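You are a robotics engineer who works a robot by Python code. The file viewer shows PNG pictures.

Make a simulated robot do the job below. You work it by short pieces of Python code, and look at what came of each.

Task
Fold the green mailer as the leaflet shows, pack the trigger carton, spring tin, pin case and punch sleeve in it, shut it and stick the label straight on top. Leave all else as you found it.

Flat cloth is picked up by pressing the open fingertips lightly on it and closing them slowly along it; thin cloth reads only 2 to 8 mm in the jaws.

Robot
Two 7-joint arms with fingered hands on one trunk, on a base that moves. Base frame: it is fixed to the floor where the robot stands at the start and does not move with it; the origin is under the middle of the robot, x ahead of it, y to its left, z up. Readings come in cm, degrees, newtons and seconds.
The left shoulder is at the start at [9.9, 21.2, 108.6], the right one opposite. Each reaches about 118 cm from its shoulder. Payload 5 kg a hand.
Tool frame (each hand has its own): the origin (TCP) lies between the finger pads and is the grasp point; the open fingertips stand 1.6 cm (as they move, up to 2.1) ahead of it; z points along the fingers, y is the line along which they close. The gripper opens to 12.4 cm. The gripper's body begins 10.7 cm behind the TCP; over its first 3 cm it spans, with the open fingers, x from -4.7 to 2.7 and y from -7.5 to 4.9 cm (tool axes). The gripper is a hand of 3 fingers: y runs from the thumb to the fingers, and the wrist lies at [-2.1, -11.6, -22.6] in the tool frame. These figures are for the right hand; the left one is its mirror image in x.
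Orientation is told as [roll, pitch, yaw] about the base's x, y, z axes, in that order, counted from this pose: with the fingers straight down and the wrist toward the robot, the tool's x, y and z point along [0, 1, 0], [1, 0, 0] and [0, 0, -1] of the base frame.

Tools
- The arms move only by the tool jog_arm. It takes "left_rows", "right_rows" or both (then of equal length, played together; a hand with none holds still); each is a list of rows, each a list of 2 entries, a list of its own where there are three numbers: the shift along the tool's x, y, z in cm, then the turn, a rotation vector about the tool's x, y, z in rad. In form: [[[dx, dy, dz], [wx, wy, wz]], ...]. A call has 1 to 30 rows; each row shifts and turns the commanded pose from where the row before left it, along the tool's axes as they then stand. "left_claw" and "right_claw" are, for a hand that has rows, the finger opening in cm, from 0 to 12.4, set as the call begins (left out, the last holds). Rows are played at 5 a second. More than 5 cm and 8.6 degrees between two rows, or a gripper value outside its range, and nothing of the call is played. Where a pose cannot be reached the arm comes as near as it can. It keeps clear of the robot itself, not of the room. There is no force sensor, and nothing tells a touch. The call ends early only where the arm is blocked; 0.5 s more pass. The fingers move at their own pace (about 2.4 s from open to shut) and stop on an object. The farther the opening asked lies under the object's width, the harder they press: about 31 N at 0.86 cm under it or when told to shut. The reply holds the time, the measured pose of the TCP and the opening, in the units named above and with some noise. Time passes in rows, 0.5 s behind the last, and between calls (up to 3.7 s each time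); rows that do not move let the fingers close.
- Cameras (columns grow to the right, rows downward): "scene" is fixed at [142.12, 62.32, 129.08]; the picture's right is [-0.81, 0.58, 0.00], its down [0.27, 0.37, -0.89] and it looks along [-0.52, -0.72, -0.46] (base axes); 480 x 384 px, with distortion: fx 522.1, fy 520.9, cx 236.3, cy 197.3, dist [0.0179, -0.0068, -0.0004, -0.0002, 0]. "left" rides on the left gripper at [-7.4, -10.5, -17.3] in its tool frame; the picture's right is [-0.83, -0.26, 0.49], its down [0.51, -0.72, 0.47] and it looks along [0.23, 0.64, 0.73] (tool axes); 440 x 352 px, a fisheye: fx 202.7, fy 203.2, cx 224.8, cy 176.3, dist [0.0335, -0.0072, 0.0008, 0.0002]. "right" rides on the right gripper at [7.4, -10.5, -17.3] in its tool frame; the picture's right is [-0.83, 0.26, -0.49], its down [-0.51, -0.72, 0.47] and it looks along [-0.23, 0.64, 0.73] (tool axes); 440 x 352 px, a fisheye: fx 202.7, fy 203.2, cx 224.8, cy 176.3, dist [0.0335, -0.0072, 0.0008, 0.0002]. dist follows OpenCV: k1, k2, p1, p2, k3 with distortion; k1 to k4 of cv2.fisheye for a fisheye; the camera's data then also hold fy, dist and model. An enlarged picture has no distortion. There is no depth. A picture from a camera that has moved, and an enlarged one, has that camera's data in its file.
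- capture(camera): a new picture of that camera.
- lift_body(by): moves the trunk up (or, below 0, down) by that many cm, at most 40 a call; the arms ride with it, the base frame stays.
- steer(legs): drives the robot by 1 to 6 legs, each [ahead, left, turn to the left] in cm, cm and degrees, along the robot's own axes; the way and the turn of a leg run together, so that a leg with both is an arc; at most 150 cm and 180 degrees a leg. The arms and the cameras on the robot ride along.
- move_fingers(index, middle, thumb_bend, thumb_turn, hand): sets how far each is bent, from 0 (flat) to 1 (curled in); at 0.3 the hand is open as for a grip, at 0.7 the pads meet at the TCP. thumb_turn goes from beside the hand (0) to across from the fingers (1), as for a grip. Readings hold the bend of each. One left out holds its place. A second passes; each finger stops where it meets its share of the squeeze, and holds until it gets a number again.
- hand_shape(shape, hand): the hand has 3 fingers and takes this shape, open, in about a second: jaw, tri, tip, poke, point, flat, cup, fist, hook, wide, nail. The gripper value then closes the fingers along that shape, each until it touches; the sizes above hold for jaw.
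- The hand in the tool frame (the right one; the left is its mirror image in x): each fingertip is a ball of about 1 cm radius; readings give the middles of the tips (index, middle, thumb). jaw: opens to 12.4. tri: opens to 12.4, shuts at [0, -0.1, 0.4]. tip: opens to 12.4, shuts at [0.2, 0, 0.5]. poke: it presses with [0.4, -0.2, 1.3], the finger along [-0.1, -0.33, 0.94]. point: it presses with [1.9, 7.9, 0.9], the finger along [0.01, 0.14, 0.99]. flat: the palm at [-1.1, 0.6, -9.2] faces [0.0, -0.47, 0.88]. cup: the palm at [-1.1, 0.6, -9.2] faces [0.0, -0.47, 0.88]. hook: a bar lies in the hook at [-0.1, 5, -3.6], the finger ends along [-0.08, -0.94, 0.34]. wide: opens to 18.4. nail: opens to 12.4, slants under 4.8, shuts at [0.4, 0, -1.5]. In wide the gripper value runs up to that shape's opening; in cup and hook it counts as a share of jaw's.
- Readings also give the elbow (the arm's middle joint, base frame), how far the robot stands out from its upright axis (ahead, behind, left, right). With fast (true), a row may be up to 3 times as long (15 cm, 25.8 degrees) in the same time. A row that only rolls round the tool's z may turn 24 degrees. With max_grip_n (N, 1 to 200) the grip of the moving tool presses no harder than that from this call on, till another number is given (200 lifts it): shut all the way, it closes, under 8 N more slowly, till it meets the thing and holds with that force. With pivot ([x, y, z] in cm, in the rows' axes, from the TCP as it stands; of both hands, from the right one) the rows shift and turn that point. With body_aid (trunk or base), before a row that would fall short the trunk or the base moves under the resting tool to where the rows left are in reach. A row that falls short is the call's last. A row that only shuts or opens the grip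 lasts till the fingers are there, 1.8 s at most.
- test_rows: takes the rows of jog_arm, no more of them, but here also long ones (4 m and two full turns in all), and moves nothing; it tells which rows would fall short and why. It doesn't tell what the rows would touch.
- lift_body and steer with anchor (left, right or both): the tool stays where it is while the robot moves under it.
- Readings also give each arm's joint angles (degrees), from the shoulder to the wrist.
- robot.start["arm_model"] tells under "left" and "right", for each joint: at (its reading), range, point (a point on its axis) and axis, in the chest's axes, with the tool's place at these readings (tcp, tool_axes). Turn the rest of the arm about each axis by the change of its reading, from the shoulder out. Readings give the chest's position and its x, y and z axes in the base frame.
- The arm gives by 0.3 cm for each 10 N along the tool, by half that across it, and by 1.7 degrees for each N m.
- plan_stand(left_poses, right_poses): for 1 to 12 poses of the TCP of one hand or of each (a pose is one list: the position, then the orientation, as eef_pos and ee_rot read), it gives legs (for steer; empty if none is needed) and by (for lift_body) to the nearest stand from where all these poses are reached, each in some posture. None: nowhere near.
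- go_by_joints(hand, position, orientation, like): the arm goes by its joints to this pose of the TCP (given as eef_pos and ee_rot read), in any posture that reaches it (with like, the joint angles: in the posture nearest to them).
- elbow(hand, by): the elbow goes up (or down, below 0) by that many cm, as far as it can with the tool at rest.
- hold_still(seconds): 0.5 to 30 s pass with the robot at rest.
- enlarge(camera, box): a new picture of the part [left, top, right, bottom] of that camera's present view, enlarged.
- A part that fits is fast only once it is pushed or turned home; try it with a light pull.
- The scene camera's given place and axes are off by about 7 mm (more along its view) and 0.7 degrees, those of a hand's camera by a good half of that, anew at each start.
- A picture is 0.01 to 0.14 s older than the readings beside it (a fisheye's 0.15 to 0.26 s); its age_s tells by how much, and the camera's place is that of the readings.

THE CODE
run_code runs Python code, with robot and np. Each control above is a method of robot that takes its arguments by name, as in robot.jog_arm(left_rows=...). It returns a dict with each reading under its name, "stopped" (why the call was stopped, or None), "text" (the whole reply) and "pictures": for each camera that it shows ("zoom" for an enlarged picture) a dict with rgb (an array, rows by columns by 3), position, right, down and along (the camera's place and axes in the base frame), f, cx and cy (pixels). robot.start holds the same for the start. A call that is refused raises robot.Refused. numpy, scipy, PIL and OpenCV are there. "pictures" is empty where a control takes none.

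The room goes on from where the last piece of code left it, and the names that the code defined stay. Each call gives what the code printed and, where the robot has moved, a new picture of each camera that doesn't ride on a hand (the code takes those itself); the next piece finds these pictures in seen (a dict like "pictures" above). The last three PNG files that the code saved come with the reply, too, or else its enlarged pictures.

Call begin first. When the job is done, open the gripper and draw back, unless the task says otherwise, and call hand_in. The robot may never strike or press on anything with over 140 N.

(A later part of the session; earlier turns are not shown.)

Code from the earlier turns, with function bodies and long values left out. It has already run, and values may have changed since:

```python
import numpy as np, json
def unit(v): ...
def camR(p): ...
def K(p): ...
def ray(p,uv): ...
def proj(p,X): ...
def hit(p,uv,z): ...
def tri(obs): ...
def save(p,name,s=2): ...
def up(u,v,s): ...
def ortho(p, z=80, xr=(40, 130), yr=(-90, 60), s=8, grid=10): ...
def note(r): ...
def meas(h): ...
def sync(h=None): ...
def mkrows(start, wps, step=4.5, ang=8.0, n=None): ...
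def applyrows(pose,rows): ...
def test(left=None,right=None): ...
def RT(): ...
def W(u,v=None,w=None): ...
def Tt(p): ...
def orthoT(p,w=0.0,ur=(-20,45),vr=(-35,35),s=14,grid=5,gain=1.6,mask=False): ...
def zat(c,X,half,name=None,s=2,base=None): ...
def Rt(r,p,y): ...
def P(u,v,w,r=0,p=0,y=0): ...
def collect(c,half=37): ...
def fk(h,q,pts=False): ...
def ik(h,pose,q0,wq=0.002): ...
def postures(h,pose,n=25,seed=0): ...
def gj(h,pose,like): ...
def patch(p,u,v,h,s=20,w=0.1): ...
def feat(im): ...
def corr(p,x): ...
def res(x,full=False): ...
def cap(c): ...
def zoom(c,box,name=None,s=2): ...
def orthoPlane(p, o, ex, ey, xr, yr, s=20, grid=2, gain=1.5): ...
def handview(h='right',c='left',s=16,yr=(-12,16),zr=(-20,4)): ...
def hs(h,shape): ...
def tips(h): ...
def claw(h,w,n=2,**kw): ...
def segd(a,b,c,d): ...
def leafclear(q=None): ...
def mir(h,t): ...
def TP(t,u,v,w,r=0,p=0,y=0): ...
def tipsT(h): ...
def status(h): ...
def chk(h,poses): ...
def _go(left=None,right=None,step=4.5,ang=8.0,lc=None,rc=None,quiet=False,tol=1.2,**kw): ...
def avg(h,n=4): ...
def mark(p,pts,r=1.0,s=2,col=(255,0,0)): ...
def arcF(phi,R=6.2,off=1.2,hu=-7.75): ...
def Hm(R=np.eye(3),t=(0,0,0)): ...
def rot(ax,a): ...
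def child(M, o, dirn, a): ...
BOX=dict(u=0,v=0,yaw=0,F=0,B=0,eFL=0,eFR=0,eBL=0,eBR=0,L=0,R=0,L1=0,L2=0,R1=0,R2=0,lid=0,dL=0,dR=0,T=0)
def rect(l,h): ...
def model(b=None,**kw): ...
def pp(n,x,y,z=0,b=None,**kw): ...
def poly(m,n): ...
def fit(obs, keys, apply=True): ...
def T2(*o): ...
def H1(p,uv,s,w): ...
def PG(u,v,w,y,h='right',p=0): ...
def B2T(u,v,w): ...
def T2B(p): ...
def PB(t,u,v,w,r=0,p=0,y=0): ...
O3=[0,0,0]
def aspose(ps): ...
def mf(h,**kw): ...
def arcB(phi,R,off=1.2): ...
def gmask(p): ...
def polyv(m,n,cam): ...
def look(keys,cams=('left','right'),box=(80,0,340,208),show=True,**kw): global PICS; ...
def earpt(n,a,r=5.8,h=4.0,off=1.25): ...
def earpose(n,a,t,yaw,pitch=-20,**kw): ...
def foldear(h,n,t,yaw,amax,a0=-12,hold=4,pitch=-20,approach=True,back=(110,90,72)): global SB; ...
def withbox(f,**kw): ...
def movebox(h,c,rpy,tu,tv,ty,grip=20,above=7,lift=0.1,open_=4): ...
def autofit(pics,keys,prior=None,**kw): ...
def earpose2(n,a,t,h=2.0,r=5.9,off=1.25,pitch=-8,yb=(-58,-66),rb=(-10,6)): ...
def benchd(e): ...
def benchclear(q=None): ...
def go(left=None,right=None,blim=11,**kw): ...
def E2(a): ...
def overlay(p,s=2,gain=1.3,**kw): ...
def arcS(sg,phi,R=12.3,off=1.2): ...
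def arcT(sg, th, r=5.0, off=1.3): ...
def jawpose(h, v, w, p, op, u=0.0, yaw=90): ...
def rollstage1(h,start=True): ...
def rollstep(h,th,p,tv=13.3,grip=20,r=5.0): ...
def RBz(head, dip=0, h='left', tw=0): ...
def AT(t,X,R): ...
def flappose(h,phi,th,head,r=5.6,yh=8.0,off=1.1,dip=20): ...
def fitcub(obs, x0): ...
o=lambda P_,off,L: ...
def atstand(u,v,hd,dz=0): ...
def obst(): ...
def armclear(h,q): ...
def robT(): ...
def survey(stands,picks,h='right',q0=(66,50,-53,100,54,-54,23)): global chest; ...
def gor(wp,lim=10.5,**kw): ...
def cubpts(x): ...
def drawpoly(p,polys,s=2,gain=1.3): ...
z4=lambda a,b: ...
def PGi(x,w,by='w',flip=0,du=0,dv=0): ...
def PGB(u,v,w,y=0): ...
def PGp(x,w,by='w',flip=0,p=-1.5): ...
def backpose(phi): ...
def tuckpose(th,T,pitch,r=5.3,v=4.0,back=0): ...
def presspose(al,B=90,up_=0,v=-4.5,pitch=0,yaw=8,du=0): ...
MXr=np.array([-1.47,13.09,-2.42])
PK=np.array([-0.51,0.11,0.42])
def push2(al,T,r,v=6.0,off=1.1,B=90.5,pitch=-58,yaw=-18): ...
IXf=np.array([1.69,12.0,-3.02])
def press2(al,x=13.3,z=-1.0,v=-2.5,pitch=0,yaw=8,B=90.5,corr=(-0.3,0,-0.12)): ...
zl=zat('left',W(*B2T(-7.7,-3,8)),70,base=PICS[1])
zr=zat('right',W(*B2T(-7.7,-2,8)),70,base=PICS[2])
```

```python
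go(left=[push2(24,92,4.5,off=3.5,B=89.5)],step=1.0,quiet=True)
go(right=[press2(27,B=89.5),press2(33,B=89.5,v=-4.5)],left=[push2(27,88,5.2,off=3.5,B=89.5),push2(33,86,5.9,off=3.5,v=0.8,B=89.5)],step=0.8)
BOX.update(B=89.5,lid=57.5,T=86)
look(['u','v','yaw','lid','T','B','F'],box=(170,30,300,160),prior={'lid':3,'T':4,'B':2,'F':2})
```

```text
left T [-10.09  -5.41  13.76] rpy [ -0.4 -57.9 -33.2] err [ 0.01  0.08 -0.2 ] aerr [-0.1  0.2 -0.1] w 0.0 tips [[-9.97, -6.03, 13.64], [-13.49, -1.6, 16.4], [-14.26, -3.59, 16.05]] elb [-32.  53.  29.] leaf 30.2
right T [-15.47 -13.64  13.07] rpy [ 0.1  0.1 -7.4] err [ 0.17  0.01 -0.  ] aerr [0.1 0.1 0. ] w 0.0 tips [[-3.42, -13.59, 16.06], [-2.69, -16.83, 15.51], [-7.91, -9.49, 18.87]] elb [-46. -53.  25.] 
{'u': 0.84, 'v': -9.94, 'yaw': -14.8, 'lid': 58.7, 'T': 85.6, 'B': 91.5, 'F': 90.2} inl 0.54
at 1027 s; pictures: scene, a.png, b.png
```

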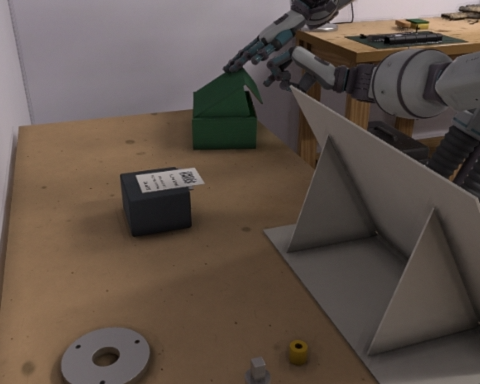

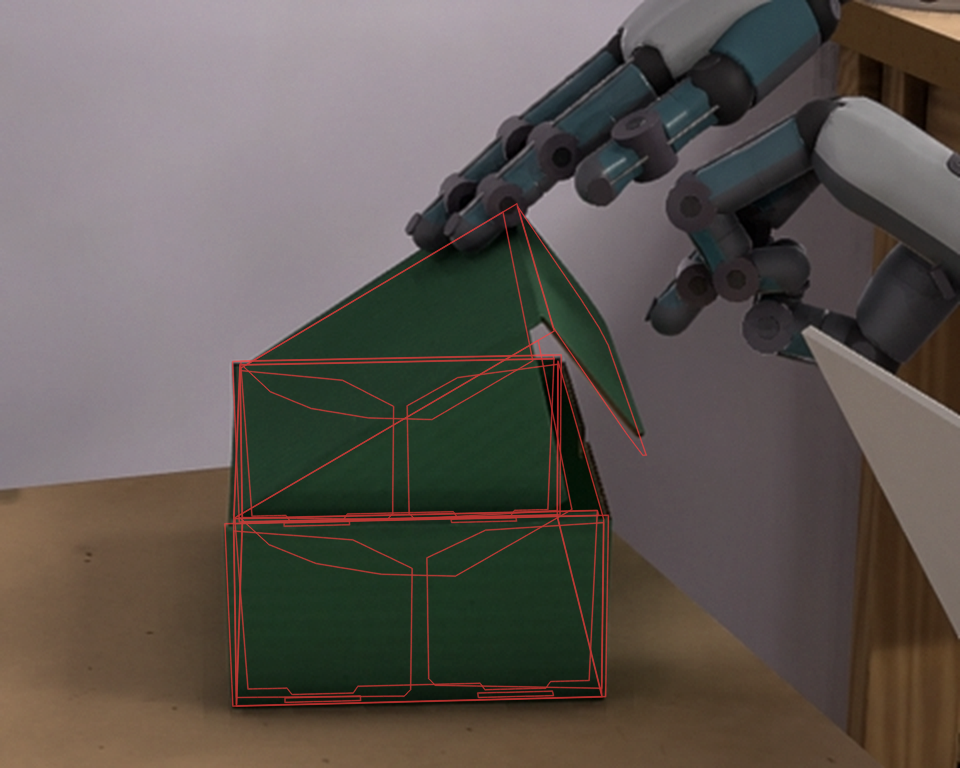

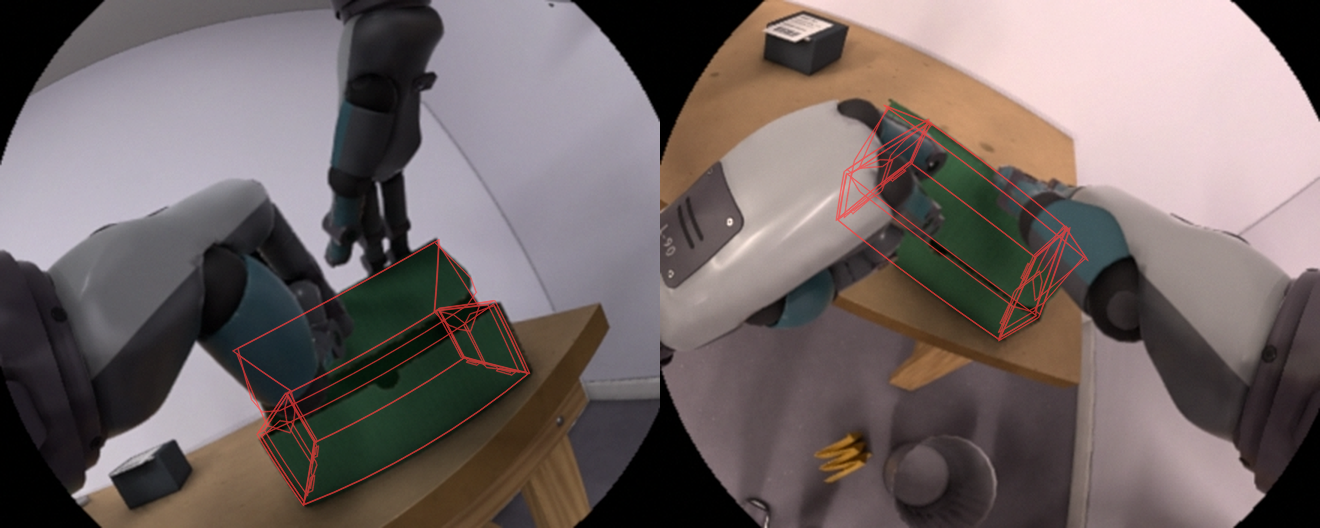

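```python
BOX.update(u=0.8,yaw=-15.2,B=90.5,lid=57.5,F=89.5)
PKw=PK+np.array([0,-0.3,-0.15])
def push2(al,T,r,v=0.3,off=1.1,B=90.5,pitch=-52,yaw=-16,pk=None):
    X=pp('T',r,v,-off,B=B,lid=180-al-B,T=T); return TP(PK if pk is None else pk,*X,0,pitch,yaw+BOX['yaw'])
go(left=[push2(32,85,5.8,off=1.6),push2(32,96,5.8),push2(32,107,5.8)],step=0.6)
tips('left'); print([T2B(t).round(2) for t in tipsT('left')][0], T2B(pp('T',5.8,0.3,-1.1,T=107)).round(2))
BOX.update(T=106)
PICS=[zoom('scene',(185,65,285,155)),cap('left'),cap('right')]
save(np.hstack([overlay(PICS[0],1.4),drawpoly(PICS[0],[],1.4,1.8)]),'a',1)
save(np.hstack([overlay(p,1.5) for p in PICS[1:]]),'b',1)
```

```text
left T [-6.68 -6.95 10.9 ] rpy [ -0.4 -52.2 -31. ] err [ 0.07  0.   -0.17] aerr [-0.3 -0.  -0.1] w 0.0 tips [[-6.5, -7.52, 10.79], [-9.98, -3.43, 14.01], [-10.7, -5.43, 13.63]] elb [-30.  50.  28.] leaf 28.4
left poke 0.0 [0.71, 0.93, 1.0, 1.0] [[-0.39, 0.18, 0.42], [1.28, -0.39, -5.59], [-0.8, -0.44, -5.01]]
[-7.68  0.42 10.79] [-7.82  0.3  10.89]
Traceback (most recent call last):
  File "code175", line 9, in <module>
    save(np.hstack([overlay(PICS[0],1.4),drawpoly(PICS[0],[],1.4,1.8)]),'a',1)
         ~~~~~~~~~^^^^^^^^^^^^^^^^^^^^^^^^^^^^^^^^^^^^^^^^^^^^^^^^^^^^^
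ValueError: all the input array dimensions except for the concatenation axis must match exactly, but along dimension 0, the array at index 0 has size 537 and the array at index 1 has size 538
at 1029 s; pictures: scene, 1490_zoom.png
```

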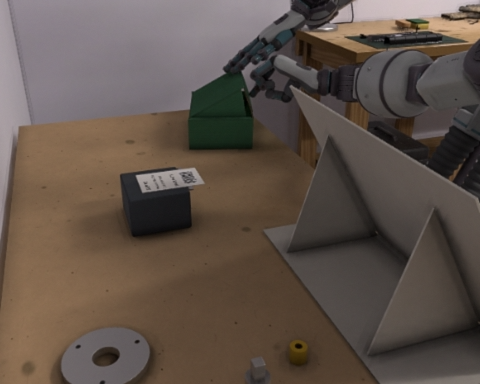

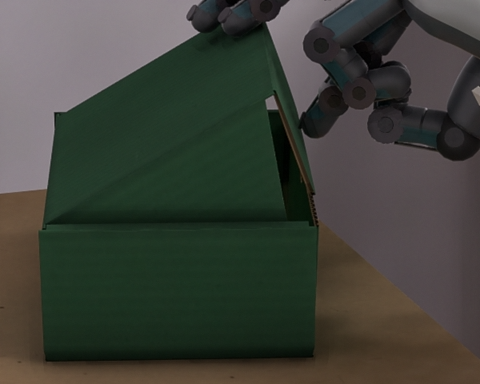

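```python
go(left=[push2(33,86,5.8,off=4),PB(O3,-15,7,16,0,-50,-16)],step=2,quiet=True)
go(right=[press2(40,v=-4.5),press2(50,v=-4.5),press2(62,v=-4.5),press2(66,z=-3,v=-4.5),PB(O3,-10,-9,26,0,0,15)],step=1.5,quiet=True)
hs('left','jaw'); claw('left',5.3,1); hs('right','jaw'); claw('right',0.0,6,max_grip_n=10)
BOX.update(u=1.5,lid=35,T=87,B=88)
PICS=[zoom('scene',(160,20,310,160)),cap('left'),cap('right')]
autofit(PICS,['u','v','yaw'],sc0=5)
best=None
save(overlay(PICS[0]),'a',1); save(np.hstack([overlay(p,1.5) for p in PICS[1:]]),'b',1)
tips('left'); tips('right'); print(BOX)
```

```text
{'u': 1.57, 'v': -10.29, 'yaw': -15.5} inl 0.40
left jaw 5.28 [0.53, 0.53, 0.53, 1.0] [[-0.86, 3.61, 0.55], [1.56, 3.59, 0.49], [-0.03, -3.68, 0.39]]
right jaw 0.01 [0.7, 0.72, 0.7, 1.0] [[0.77, 0.63, 0.53], [-1.53, 0.27, 0.41], [-0.1, -0.75, 0.29]]
{'u': 1.5734776672848423, 'v': -10.285878635056077, 'yaw': -15.453528686786099, 'F': 89.5, 'B': 88, 'eFL': 97, 'eFR': 96, 'eBL': 91, 'eBR': 92, 'L': 90, 'R': 90, 'L1': 90, 'L2': 90, 'R1': 90, 'R2': 90, 'lid': 35, 'dL': 88, 'dR': 91, 'T': 87}
at 1043 s; pictures: scene, a.png, b.png
```

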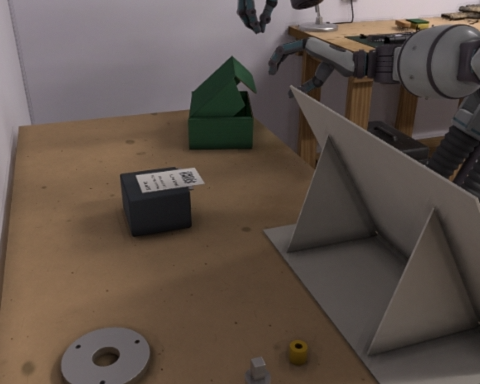

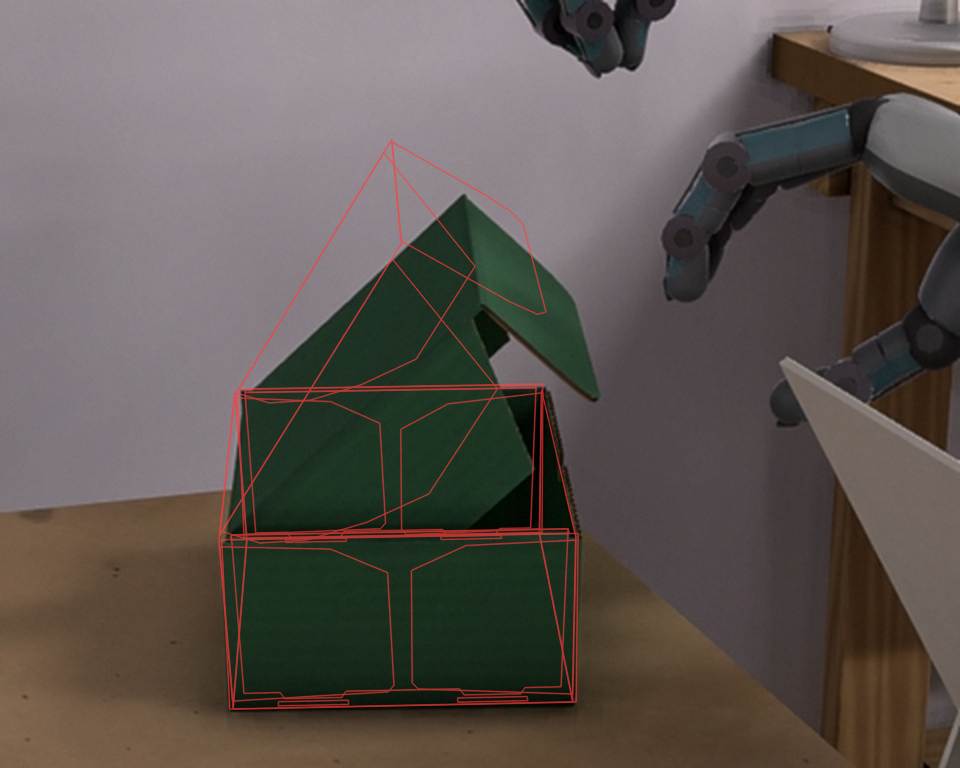

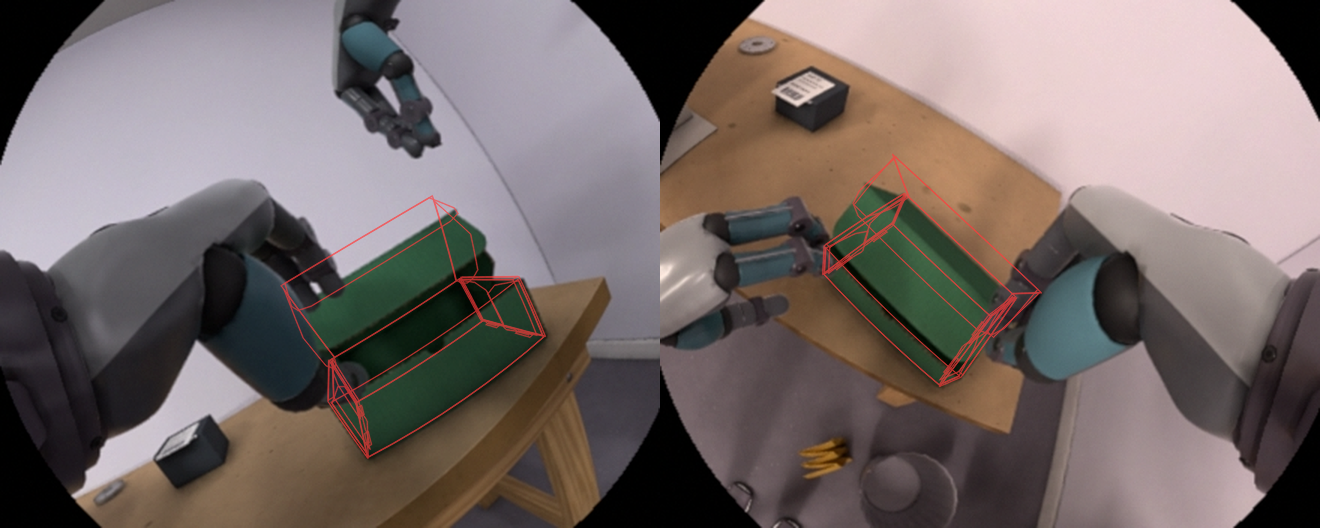

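```python
BOX.update(lid=48.5,B=90,T=86)
autofit(PICS,['u','v','yaw','lid','T','B','F'],prior={'lid':3,'T':3,'B':2,'F':2})
save(overlay(PICS[0]),'c',1)
bs=[PB(O3,0,-10,26,0,0,45),PB(O3,11.5,-5,17,0,0,80),PB(O3,11.8,-3,6.0,0,0,85)]
chk('right',bs+[PB(O3,10,-3,6.0,0,0,85)])
go(right=bs[:2],step=3,quiet=True); go(right=bs[2],step=2)
go(right=PB(O3,10.2,-3,6.0,0,0,85),step=0.5)
print([T2B(t).round(2).tolist() for t in tipsT('right')])
look([],box=(150,30,290,160))
```

```text
{'u': 1.58, 'v': -10.26, 'yaw': -15.5, 'lid': 48.0, 'T': 87.9, 'B': 92.5, 'F': 90.0} inl 0.63
right e 0.0 [ 75.  42. -48. 109.  61. -77.  15.] margin 35.0 elb [-41. -54.  32.] 
right e 0.0 [ 78.  25. -48.  73.  78. -77. -42.] margin 38.0 elb [-33. -44.  30.] 
right e 0.0 [ 74.  20. -49.  63.  78. -72. -54.] margin 43.0 elb [-33. -40.  27.] 
right e 0.0 [ 73.  22. -49.  67.  78. -72. -51.] margin 43.0 elb [-34. -41.  26.] 
right T [ 12.25 -16.23   5.9 ] rpy [ 0.4 -0.1 69.5] err [ 0.11  0.08 -0.1 ] aerr [0.2 0.3 0. ] w 0.01 tips [[11.75, -15.36, 5.38], [13.78, -16.51, 5.48], [12.08, -16.96, 5.61]] elb [-32. -41.  29.] 
right T [ 10.8  -15.93   5.93] rpy [ 0.3 -0.1 69.5] err [ 0.19 -0.05 -0.07] aerr [0.2 0.2 0. ] w 0.01 tips [[10.3, -15.07, 5.41], [12.32, -16.21, 5.51], [10.63, -16.67, 5.64]] elb [-33. -41.  28.] 
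[[9.68, -2.3, 5.41], [11.94, -2.86, 5.51], [10.43, -3.75, 5.64]]
at 1050 s; pictures: scene, c.png, a.png, b.png
```

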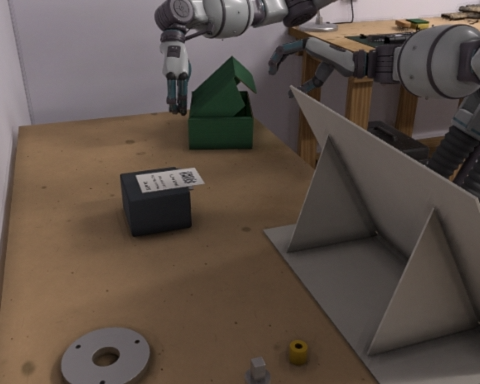

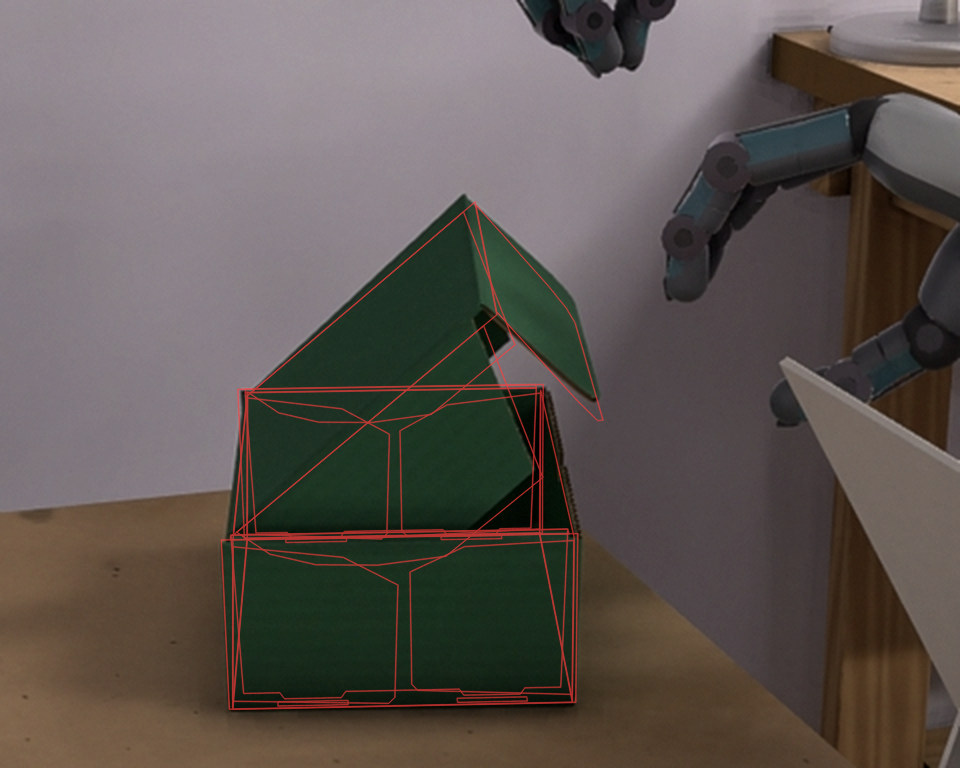

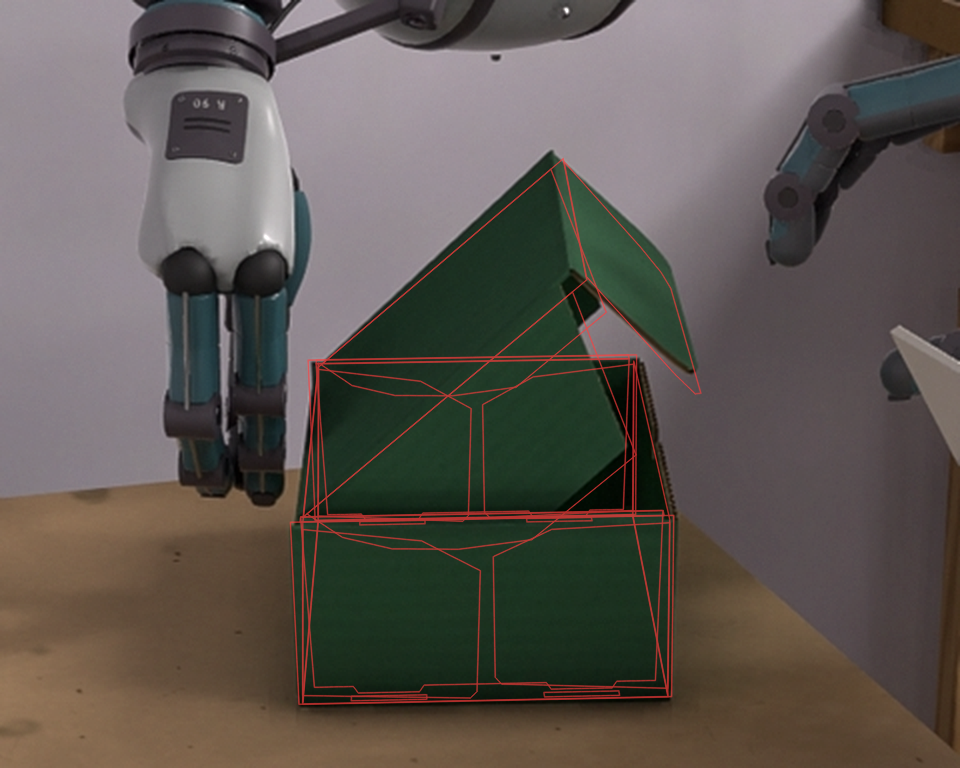

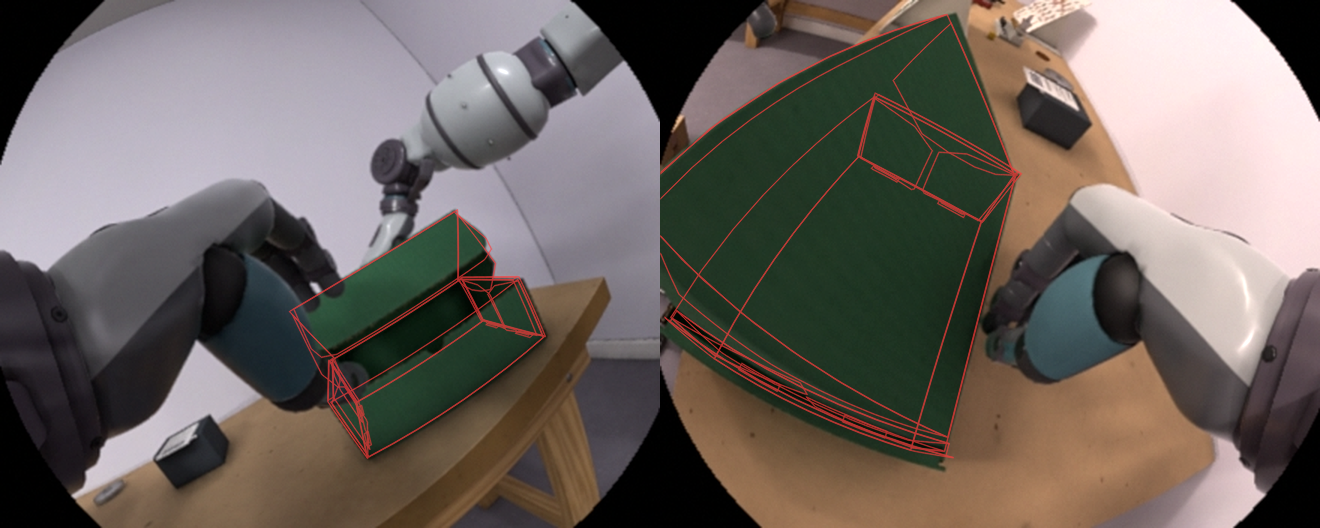

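```python
BOX.update(B=90,lid=48.5,T=86,F=88.5)
go(right=PB(O3,9.5,-3,6.0,0,0,85),step=0.4,quiet=True)
TH_L=np.array([0,-3.68,0.39]); FG_L=np.array([0.35,3.6,0.52])
def strad(al,T,r,off=1.1,foff=1.05,v=0.0,B=90,back=0):
    th=T2B(pp('T',r,v,-off,B=B,lid=180-al-B,T=T))
    a=T2B(pp('lid',0,v,-foff,B=B,lid=180-al-B)); b=T2B(pp('lid',1,v,-foff,B=B,lid=180-al-B)); d=b-a
    D=np.hypot(*(FG_L-TH_L)[1:]); e=a-th; x=-e@d-np.sqrt((e@d)**2-e@e+D*D); f=a+x*d
    el=np.degrees(np.arctan2(f[2]-th[2],f[0]-th[0]))+np.degrees(np.arctan2(FG_L[2]-TH_L[2],D))
    p,R=PB(TH_L,*th,0,-el,0); strad.info=(round(x,1),round(el),th.round(1).tolist())
    return (p-back*R[:,2],R)
S=[(43,86,5.6,1.8),(36,88,5.6,1.3),(32,97,5.6),(32,108,5.6),(27,107,5.6),(23,103,4.9),(19,98,3.8)]
for s in S: strad(*s); print(s,strad.info)
chk('left',[strad(*S[0],back=7)]+[strad(*s) for s in S])
go(left=[strad(*S[0],back=8),strad(*S[0],back=4)],step=2.5,quiet=True)
go(left=[strad(*s) for s in S[:4]],step=0.7,ang=3)
print([T2B(t).round(2).tolist() for t in tipsT('left')])
BOX.update(lid=58,T=108)
def prof(box=(180,55,280,155)):
    global PICS
    PICS=[zoom('scene',box),cap('left'),cap('right')]
    a,b=overlay(PICS[0],1.5),drawpoly(PICS[0],[],1.5,1.8); h=min(a.shape[0],b.shape[0])
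    save(np.hstack([a[:h],b[:h]]),'a',1); save(np.hstack([overlay(p,1.5) for p in PICS[1:]]),'b',1)
prof()
```

```text
(43, 86, 5.6, 1.8) (np.float64(14.2), 21, [-8.7, -0.0, 16.0])
(36, 88, 5.6, 1.3) (np.float64(13.7), 30, [-9.1, 0.0, 13.5])
(32, 97, 5.6) (np.float64(12.9), 37, [-8.5, -0.0, 11.6])
(32, 108, 5.6) (np.float64(11.8), 36, [-7.6, -0.0, 11.0])
(27, 107, 5.6) (np.float64(11.9), 42, [-7.9, 0.0, 9.7])
(23, 103, 4.9) (np.float64(11.2), 35, [-8.2, -0.0, 9.5])
(19, 98, 3.8) (np.float64(10.5), 25, [-8.5, 0.0, 9.6])
left e 0.0 [ 90.  39. -84. 130.  16. -87.  83.] margin 14.0 elb [-21.  43.  39.] 26.4
left e 0.0 [ 86.  38. -87. 124.  10. -81.  84.] margin 20.0 elb [-21.  43.  36.] 25.8
left e 0.0 [ 82.  39. -91. 125.  -5. -80.  89.] margin 19.0 elb [-23.  43.  33.] 25.9
left e 0.0 [ 79.  39. -93. 123. -17. -80.  92.] margin 21.0 elb [-24.  43.  31.] 25.9
left e 0.0 [ 79.  38. -93. 122. -16. -78.  92.] margin 22.0 elb [-24.  43.  31.] 25.8
left e 0.0 [ 77.  38. -95. 121. -25. -79.  96.] margin 23.0 elb [-24.  43.  30.] 25.9
left e 0.0 [ 79.  38. -94. 121. -15. -78.  93.] margin 23.0 elb [-24.  43.  31.] 25.7
left e 0.0 [ 81.  38. -92. 120.  -1. -77.  89.] margin 24.0 elb [-23.  43.  32.] 25.5
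left T [-2.99 -8.84 13.48] rpy [ -0.1 -36.2 -15.5] err [ 0.12  0.11 -0.06] aerr [-0.1  0.1 -0.1] w 5.31 tips [[-0.1, -10.54, 15.17], [0.5, -8.19, 15.2], [-5.63, -8.14, 10.99]] elb [-23.  43.  31.] leaf 25.8
[[-1.54, -0.72, 15.17], [-1.59, 1.7, 15.2], [-7.52, 0.11, 10.99]]
at 1057 s; pictures: scene, a.png, b.png
```

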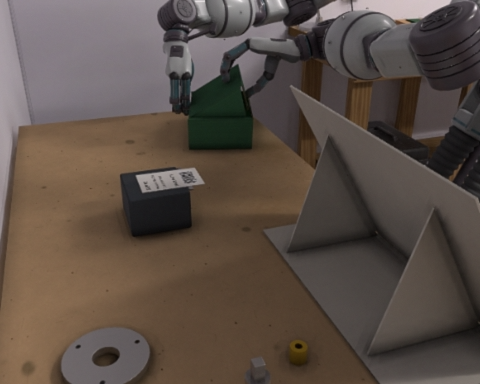

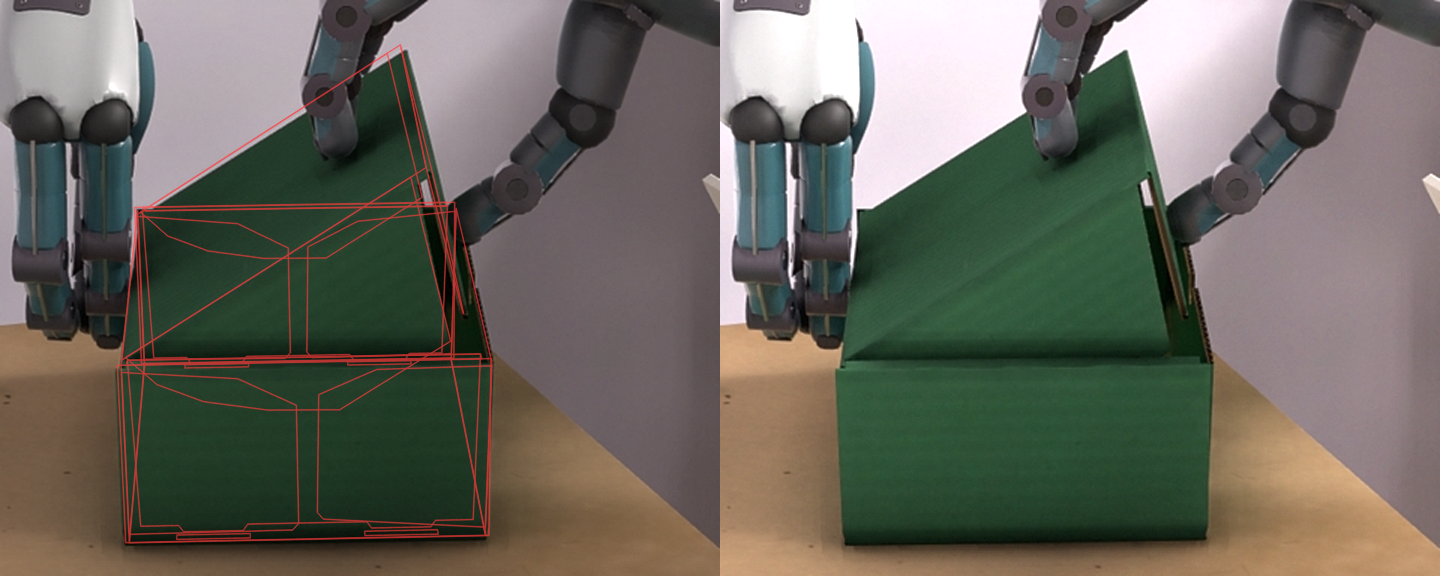

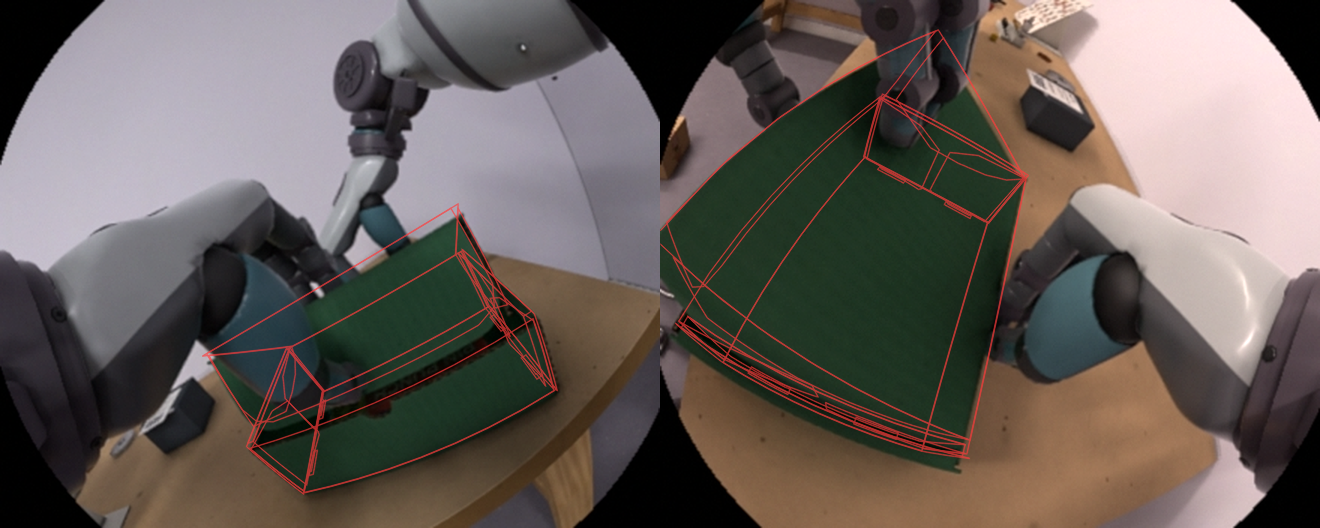

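```python
go(left=[strad(29,109.5,5.6),strad(26,108,5.4),strad(22.5,104,4.8)],step=0.4,ang=2)
BOX.update(lid=68,T=103)
prof()
zl=zat('left',W(*B2T(-7.7,-4,8)),80,base=PICS[1]); save(drawpoly(zl,[],1.8,1.8),'c',1)
```

```text
left T [-3.5  -8.79 11.52] rpy [  0.1 -33.8 -15.6] err [ 0.02  0.05 -0.22] aerr [ 0.  -0.2 -0. ] w 5.36 tips [[-0.54, -10.51, 13.07], [0.06, -8.17, 13.11], [-6.34, -7.97, 9.11]] elb [-24.  43.  31.] leaf 25.7
at 1058 s; pictures: scene, a.png, b.png, c.png
```

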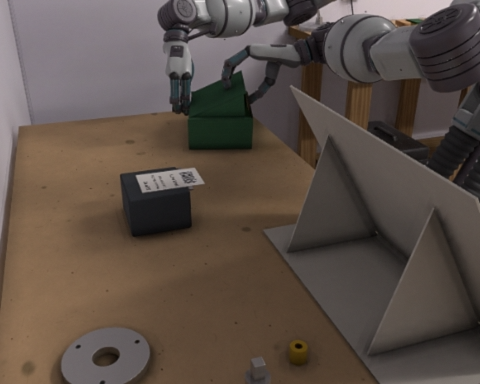

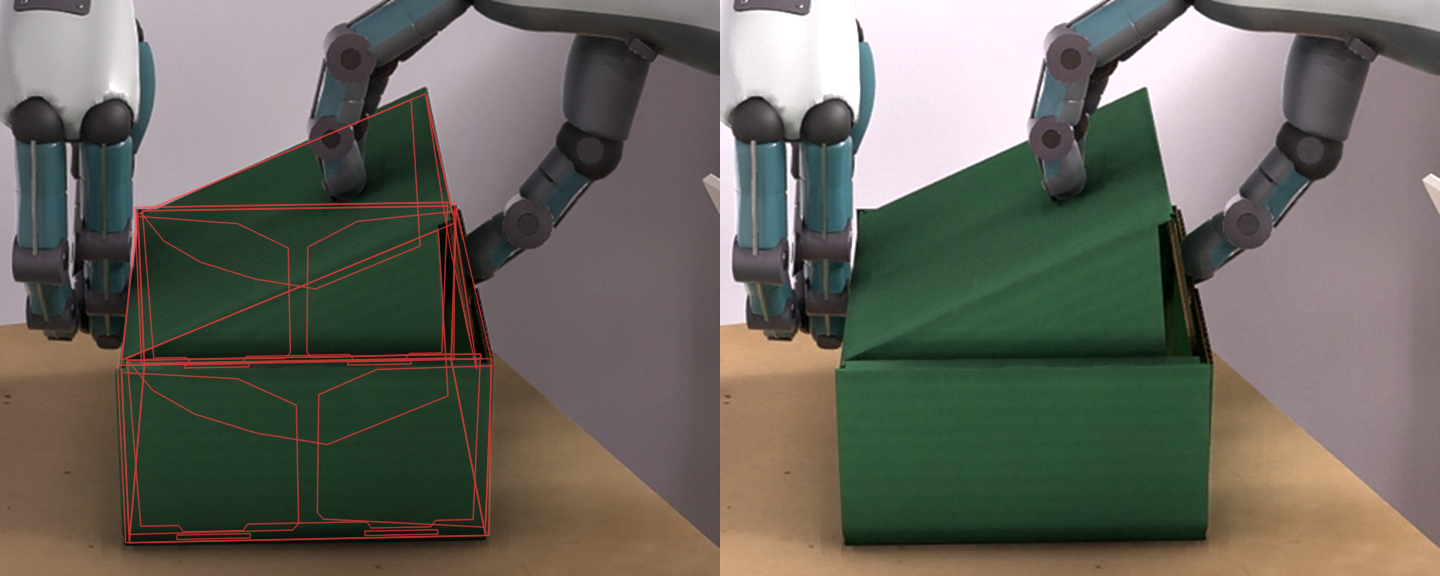

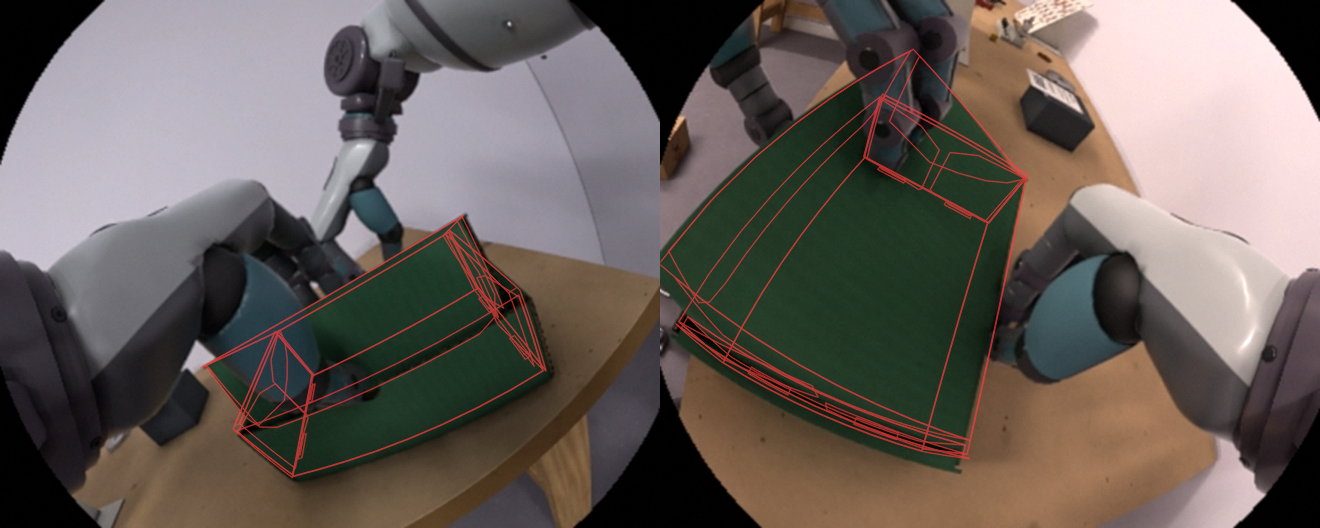

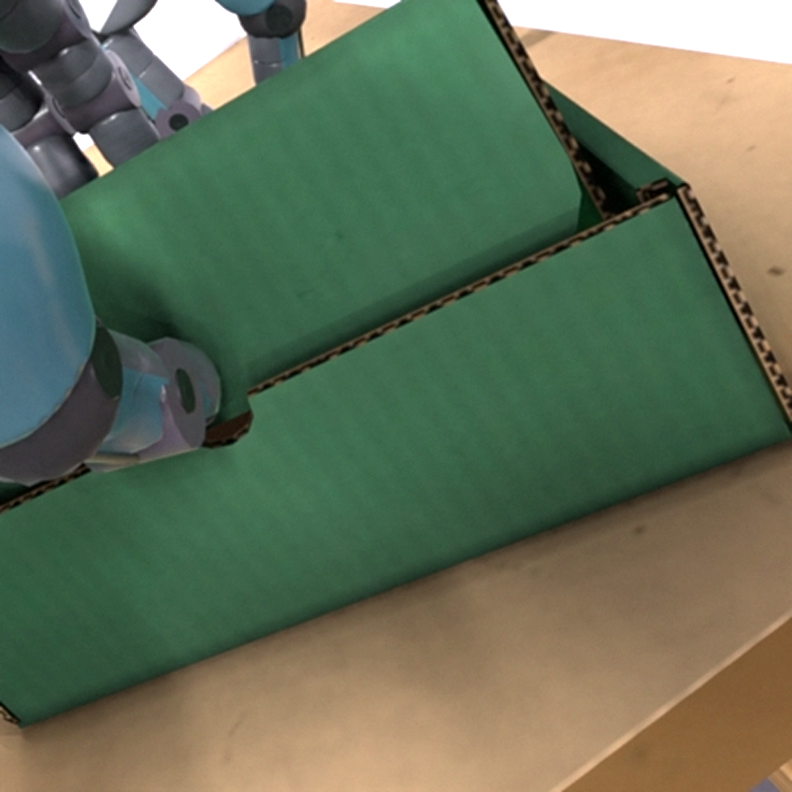

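```python
def lidpress(al,x=12.8,pitch=-20,v=0.3,foff=1.05,B=90):
    return TP(FG_L,*pp('lid',x,v,-foff,B=B,lid=180-al-B),0,pitch,BOX['yaw'])
go(left=[strad(18.5,99.5,3.9)],step=0.4,ang=2,quiet=True)
go(left=[lidpress(17.5,11.8,-22),lidpress(15,12.8),lidpress(10),lidpress(6)],step=0.5,ang=2)
BOX.update(lid=84,T=92)
prof()
zl=zat('left',W(*B2T(-7.7,-4,8)),80,base=PICS[1]); save(drawpoly(zl,[],1.8,1.8),'c',1)
```

```text
left T [-6.51 -8.15  9.53] rpy [ -0.1 -19.9 -15.5] err [ 0.05 -0.1  -0.24] aerr [-0.1  0.1 -0. ] w 5.27 tips [[-3.27, -9.98, 10.28], [-2.76, -7.54, 10.32], [-9.73, -7.29, 7.85]] elb [-23.  43.  32.] leaf 25.6
at 1063 s; pictures: scene, a.png, b.png, c.png
```

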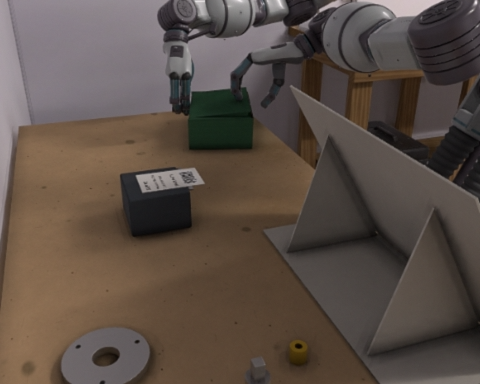

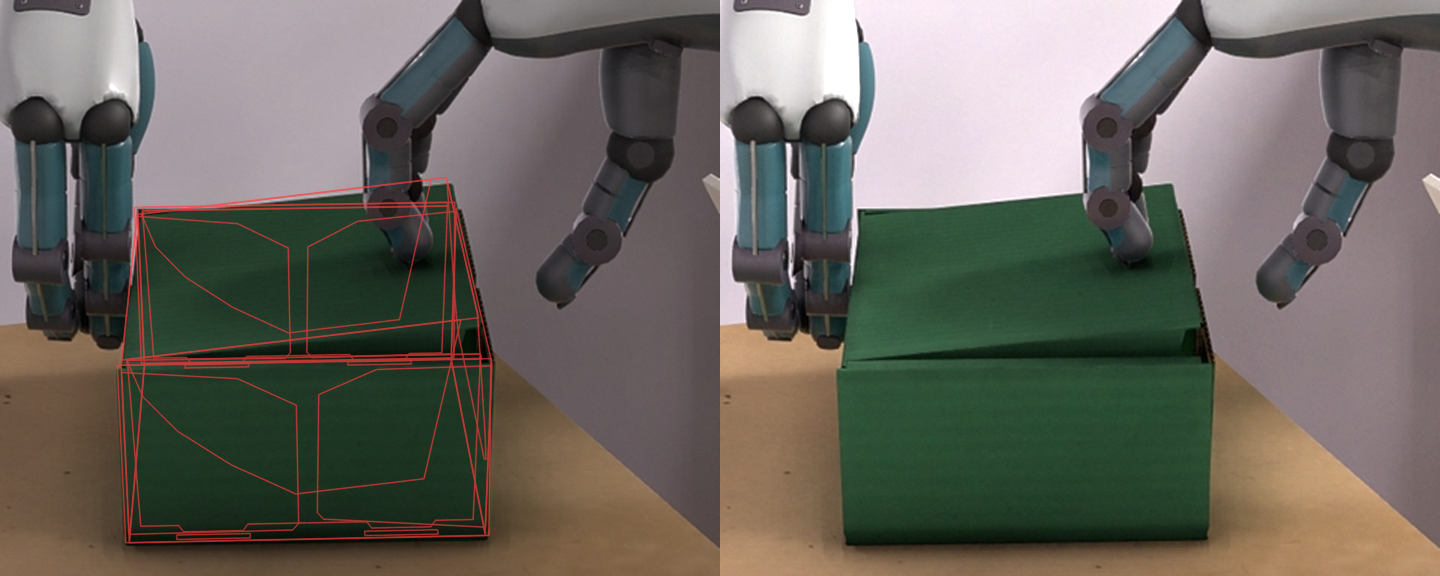

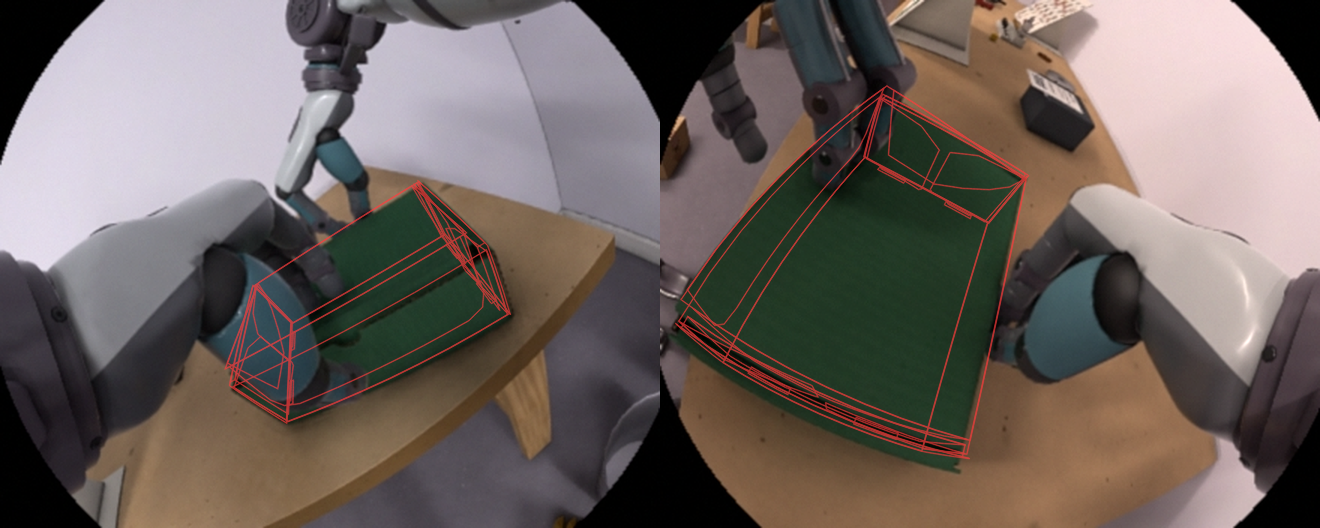

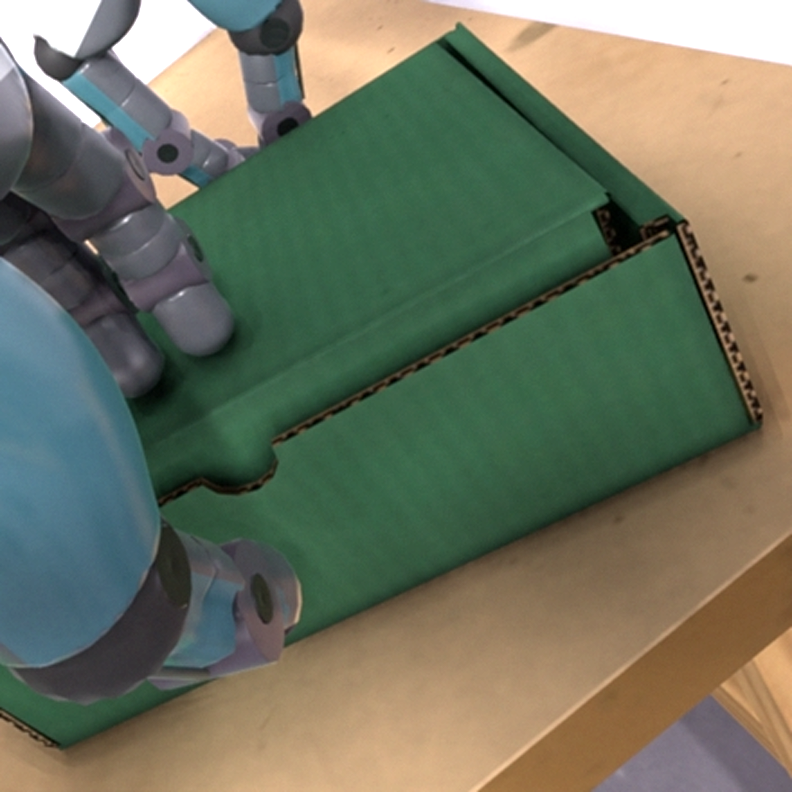

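```python
go(right=[PB(O3,11.5,-3,6.5,0,0,85),PB(O3,11.5,-6,15,0,0,80),PB(O3,2,-16,17,0,0,50)],step=2.5,quiet=True)
go(left=[lidpress(3),lidpress(0.8)],step=0.3,ang=2)
BOX.update(lid=90,T=90)
prof()
zl=zat('left',W(*B2T(-7.7,-4,8)),80,base=PICS[1]); save(drawpoly(zl,[],1.8,1.8),'c',1)
```

```text
left T [-6.68 -7.96  8.43] rpy [ -0.1 -20.  -15.6] err [ 0.03  0.04 -0.19] aerr [-0.1  0.  -0.1] w 5.3 tips [[-3.45, -9.8, 9.19], [-2.8, -7.43, 9.18], [-9.9, -7.09, 6.75]] elb [-23.  43.  31.] leaf 25.6
at 1067 s; pictures: scene, a.png, b.png, c.png
```

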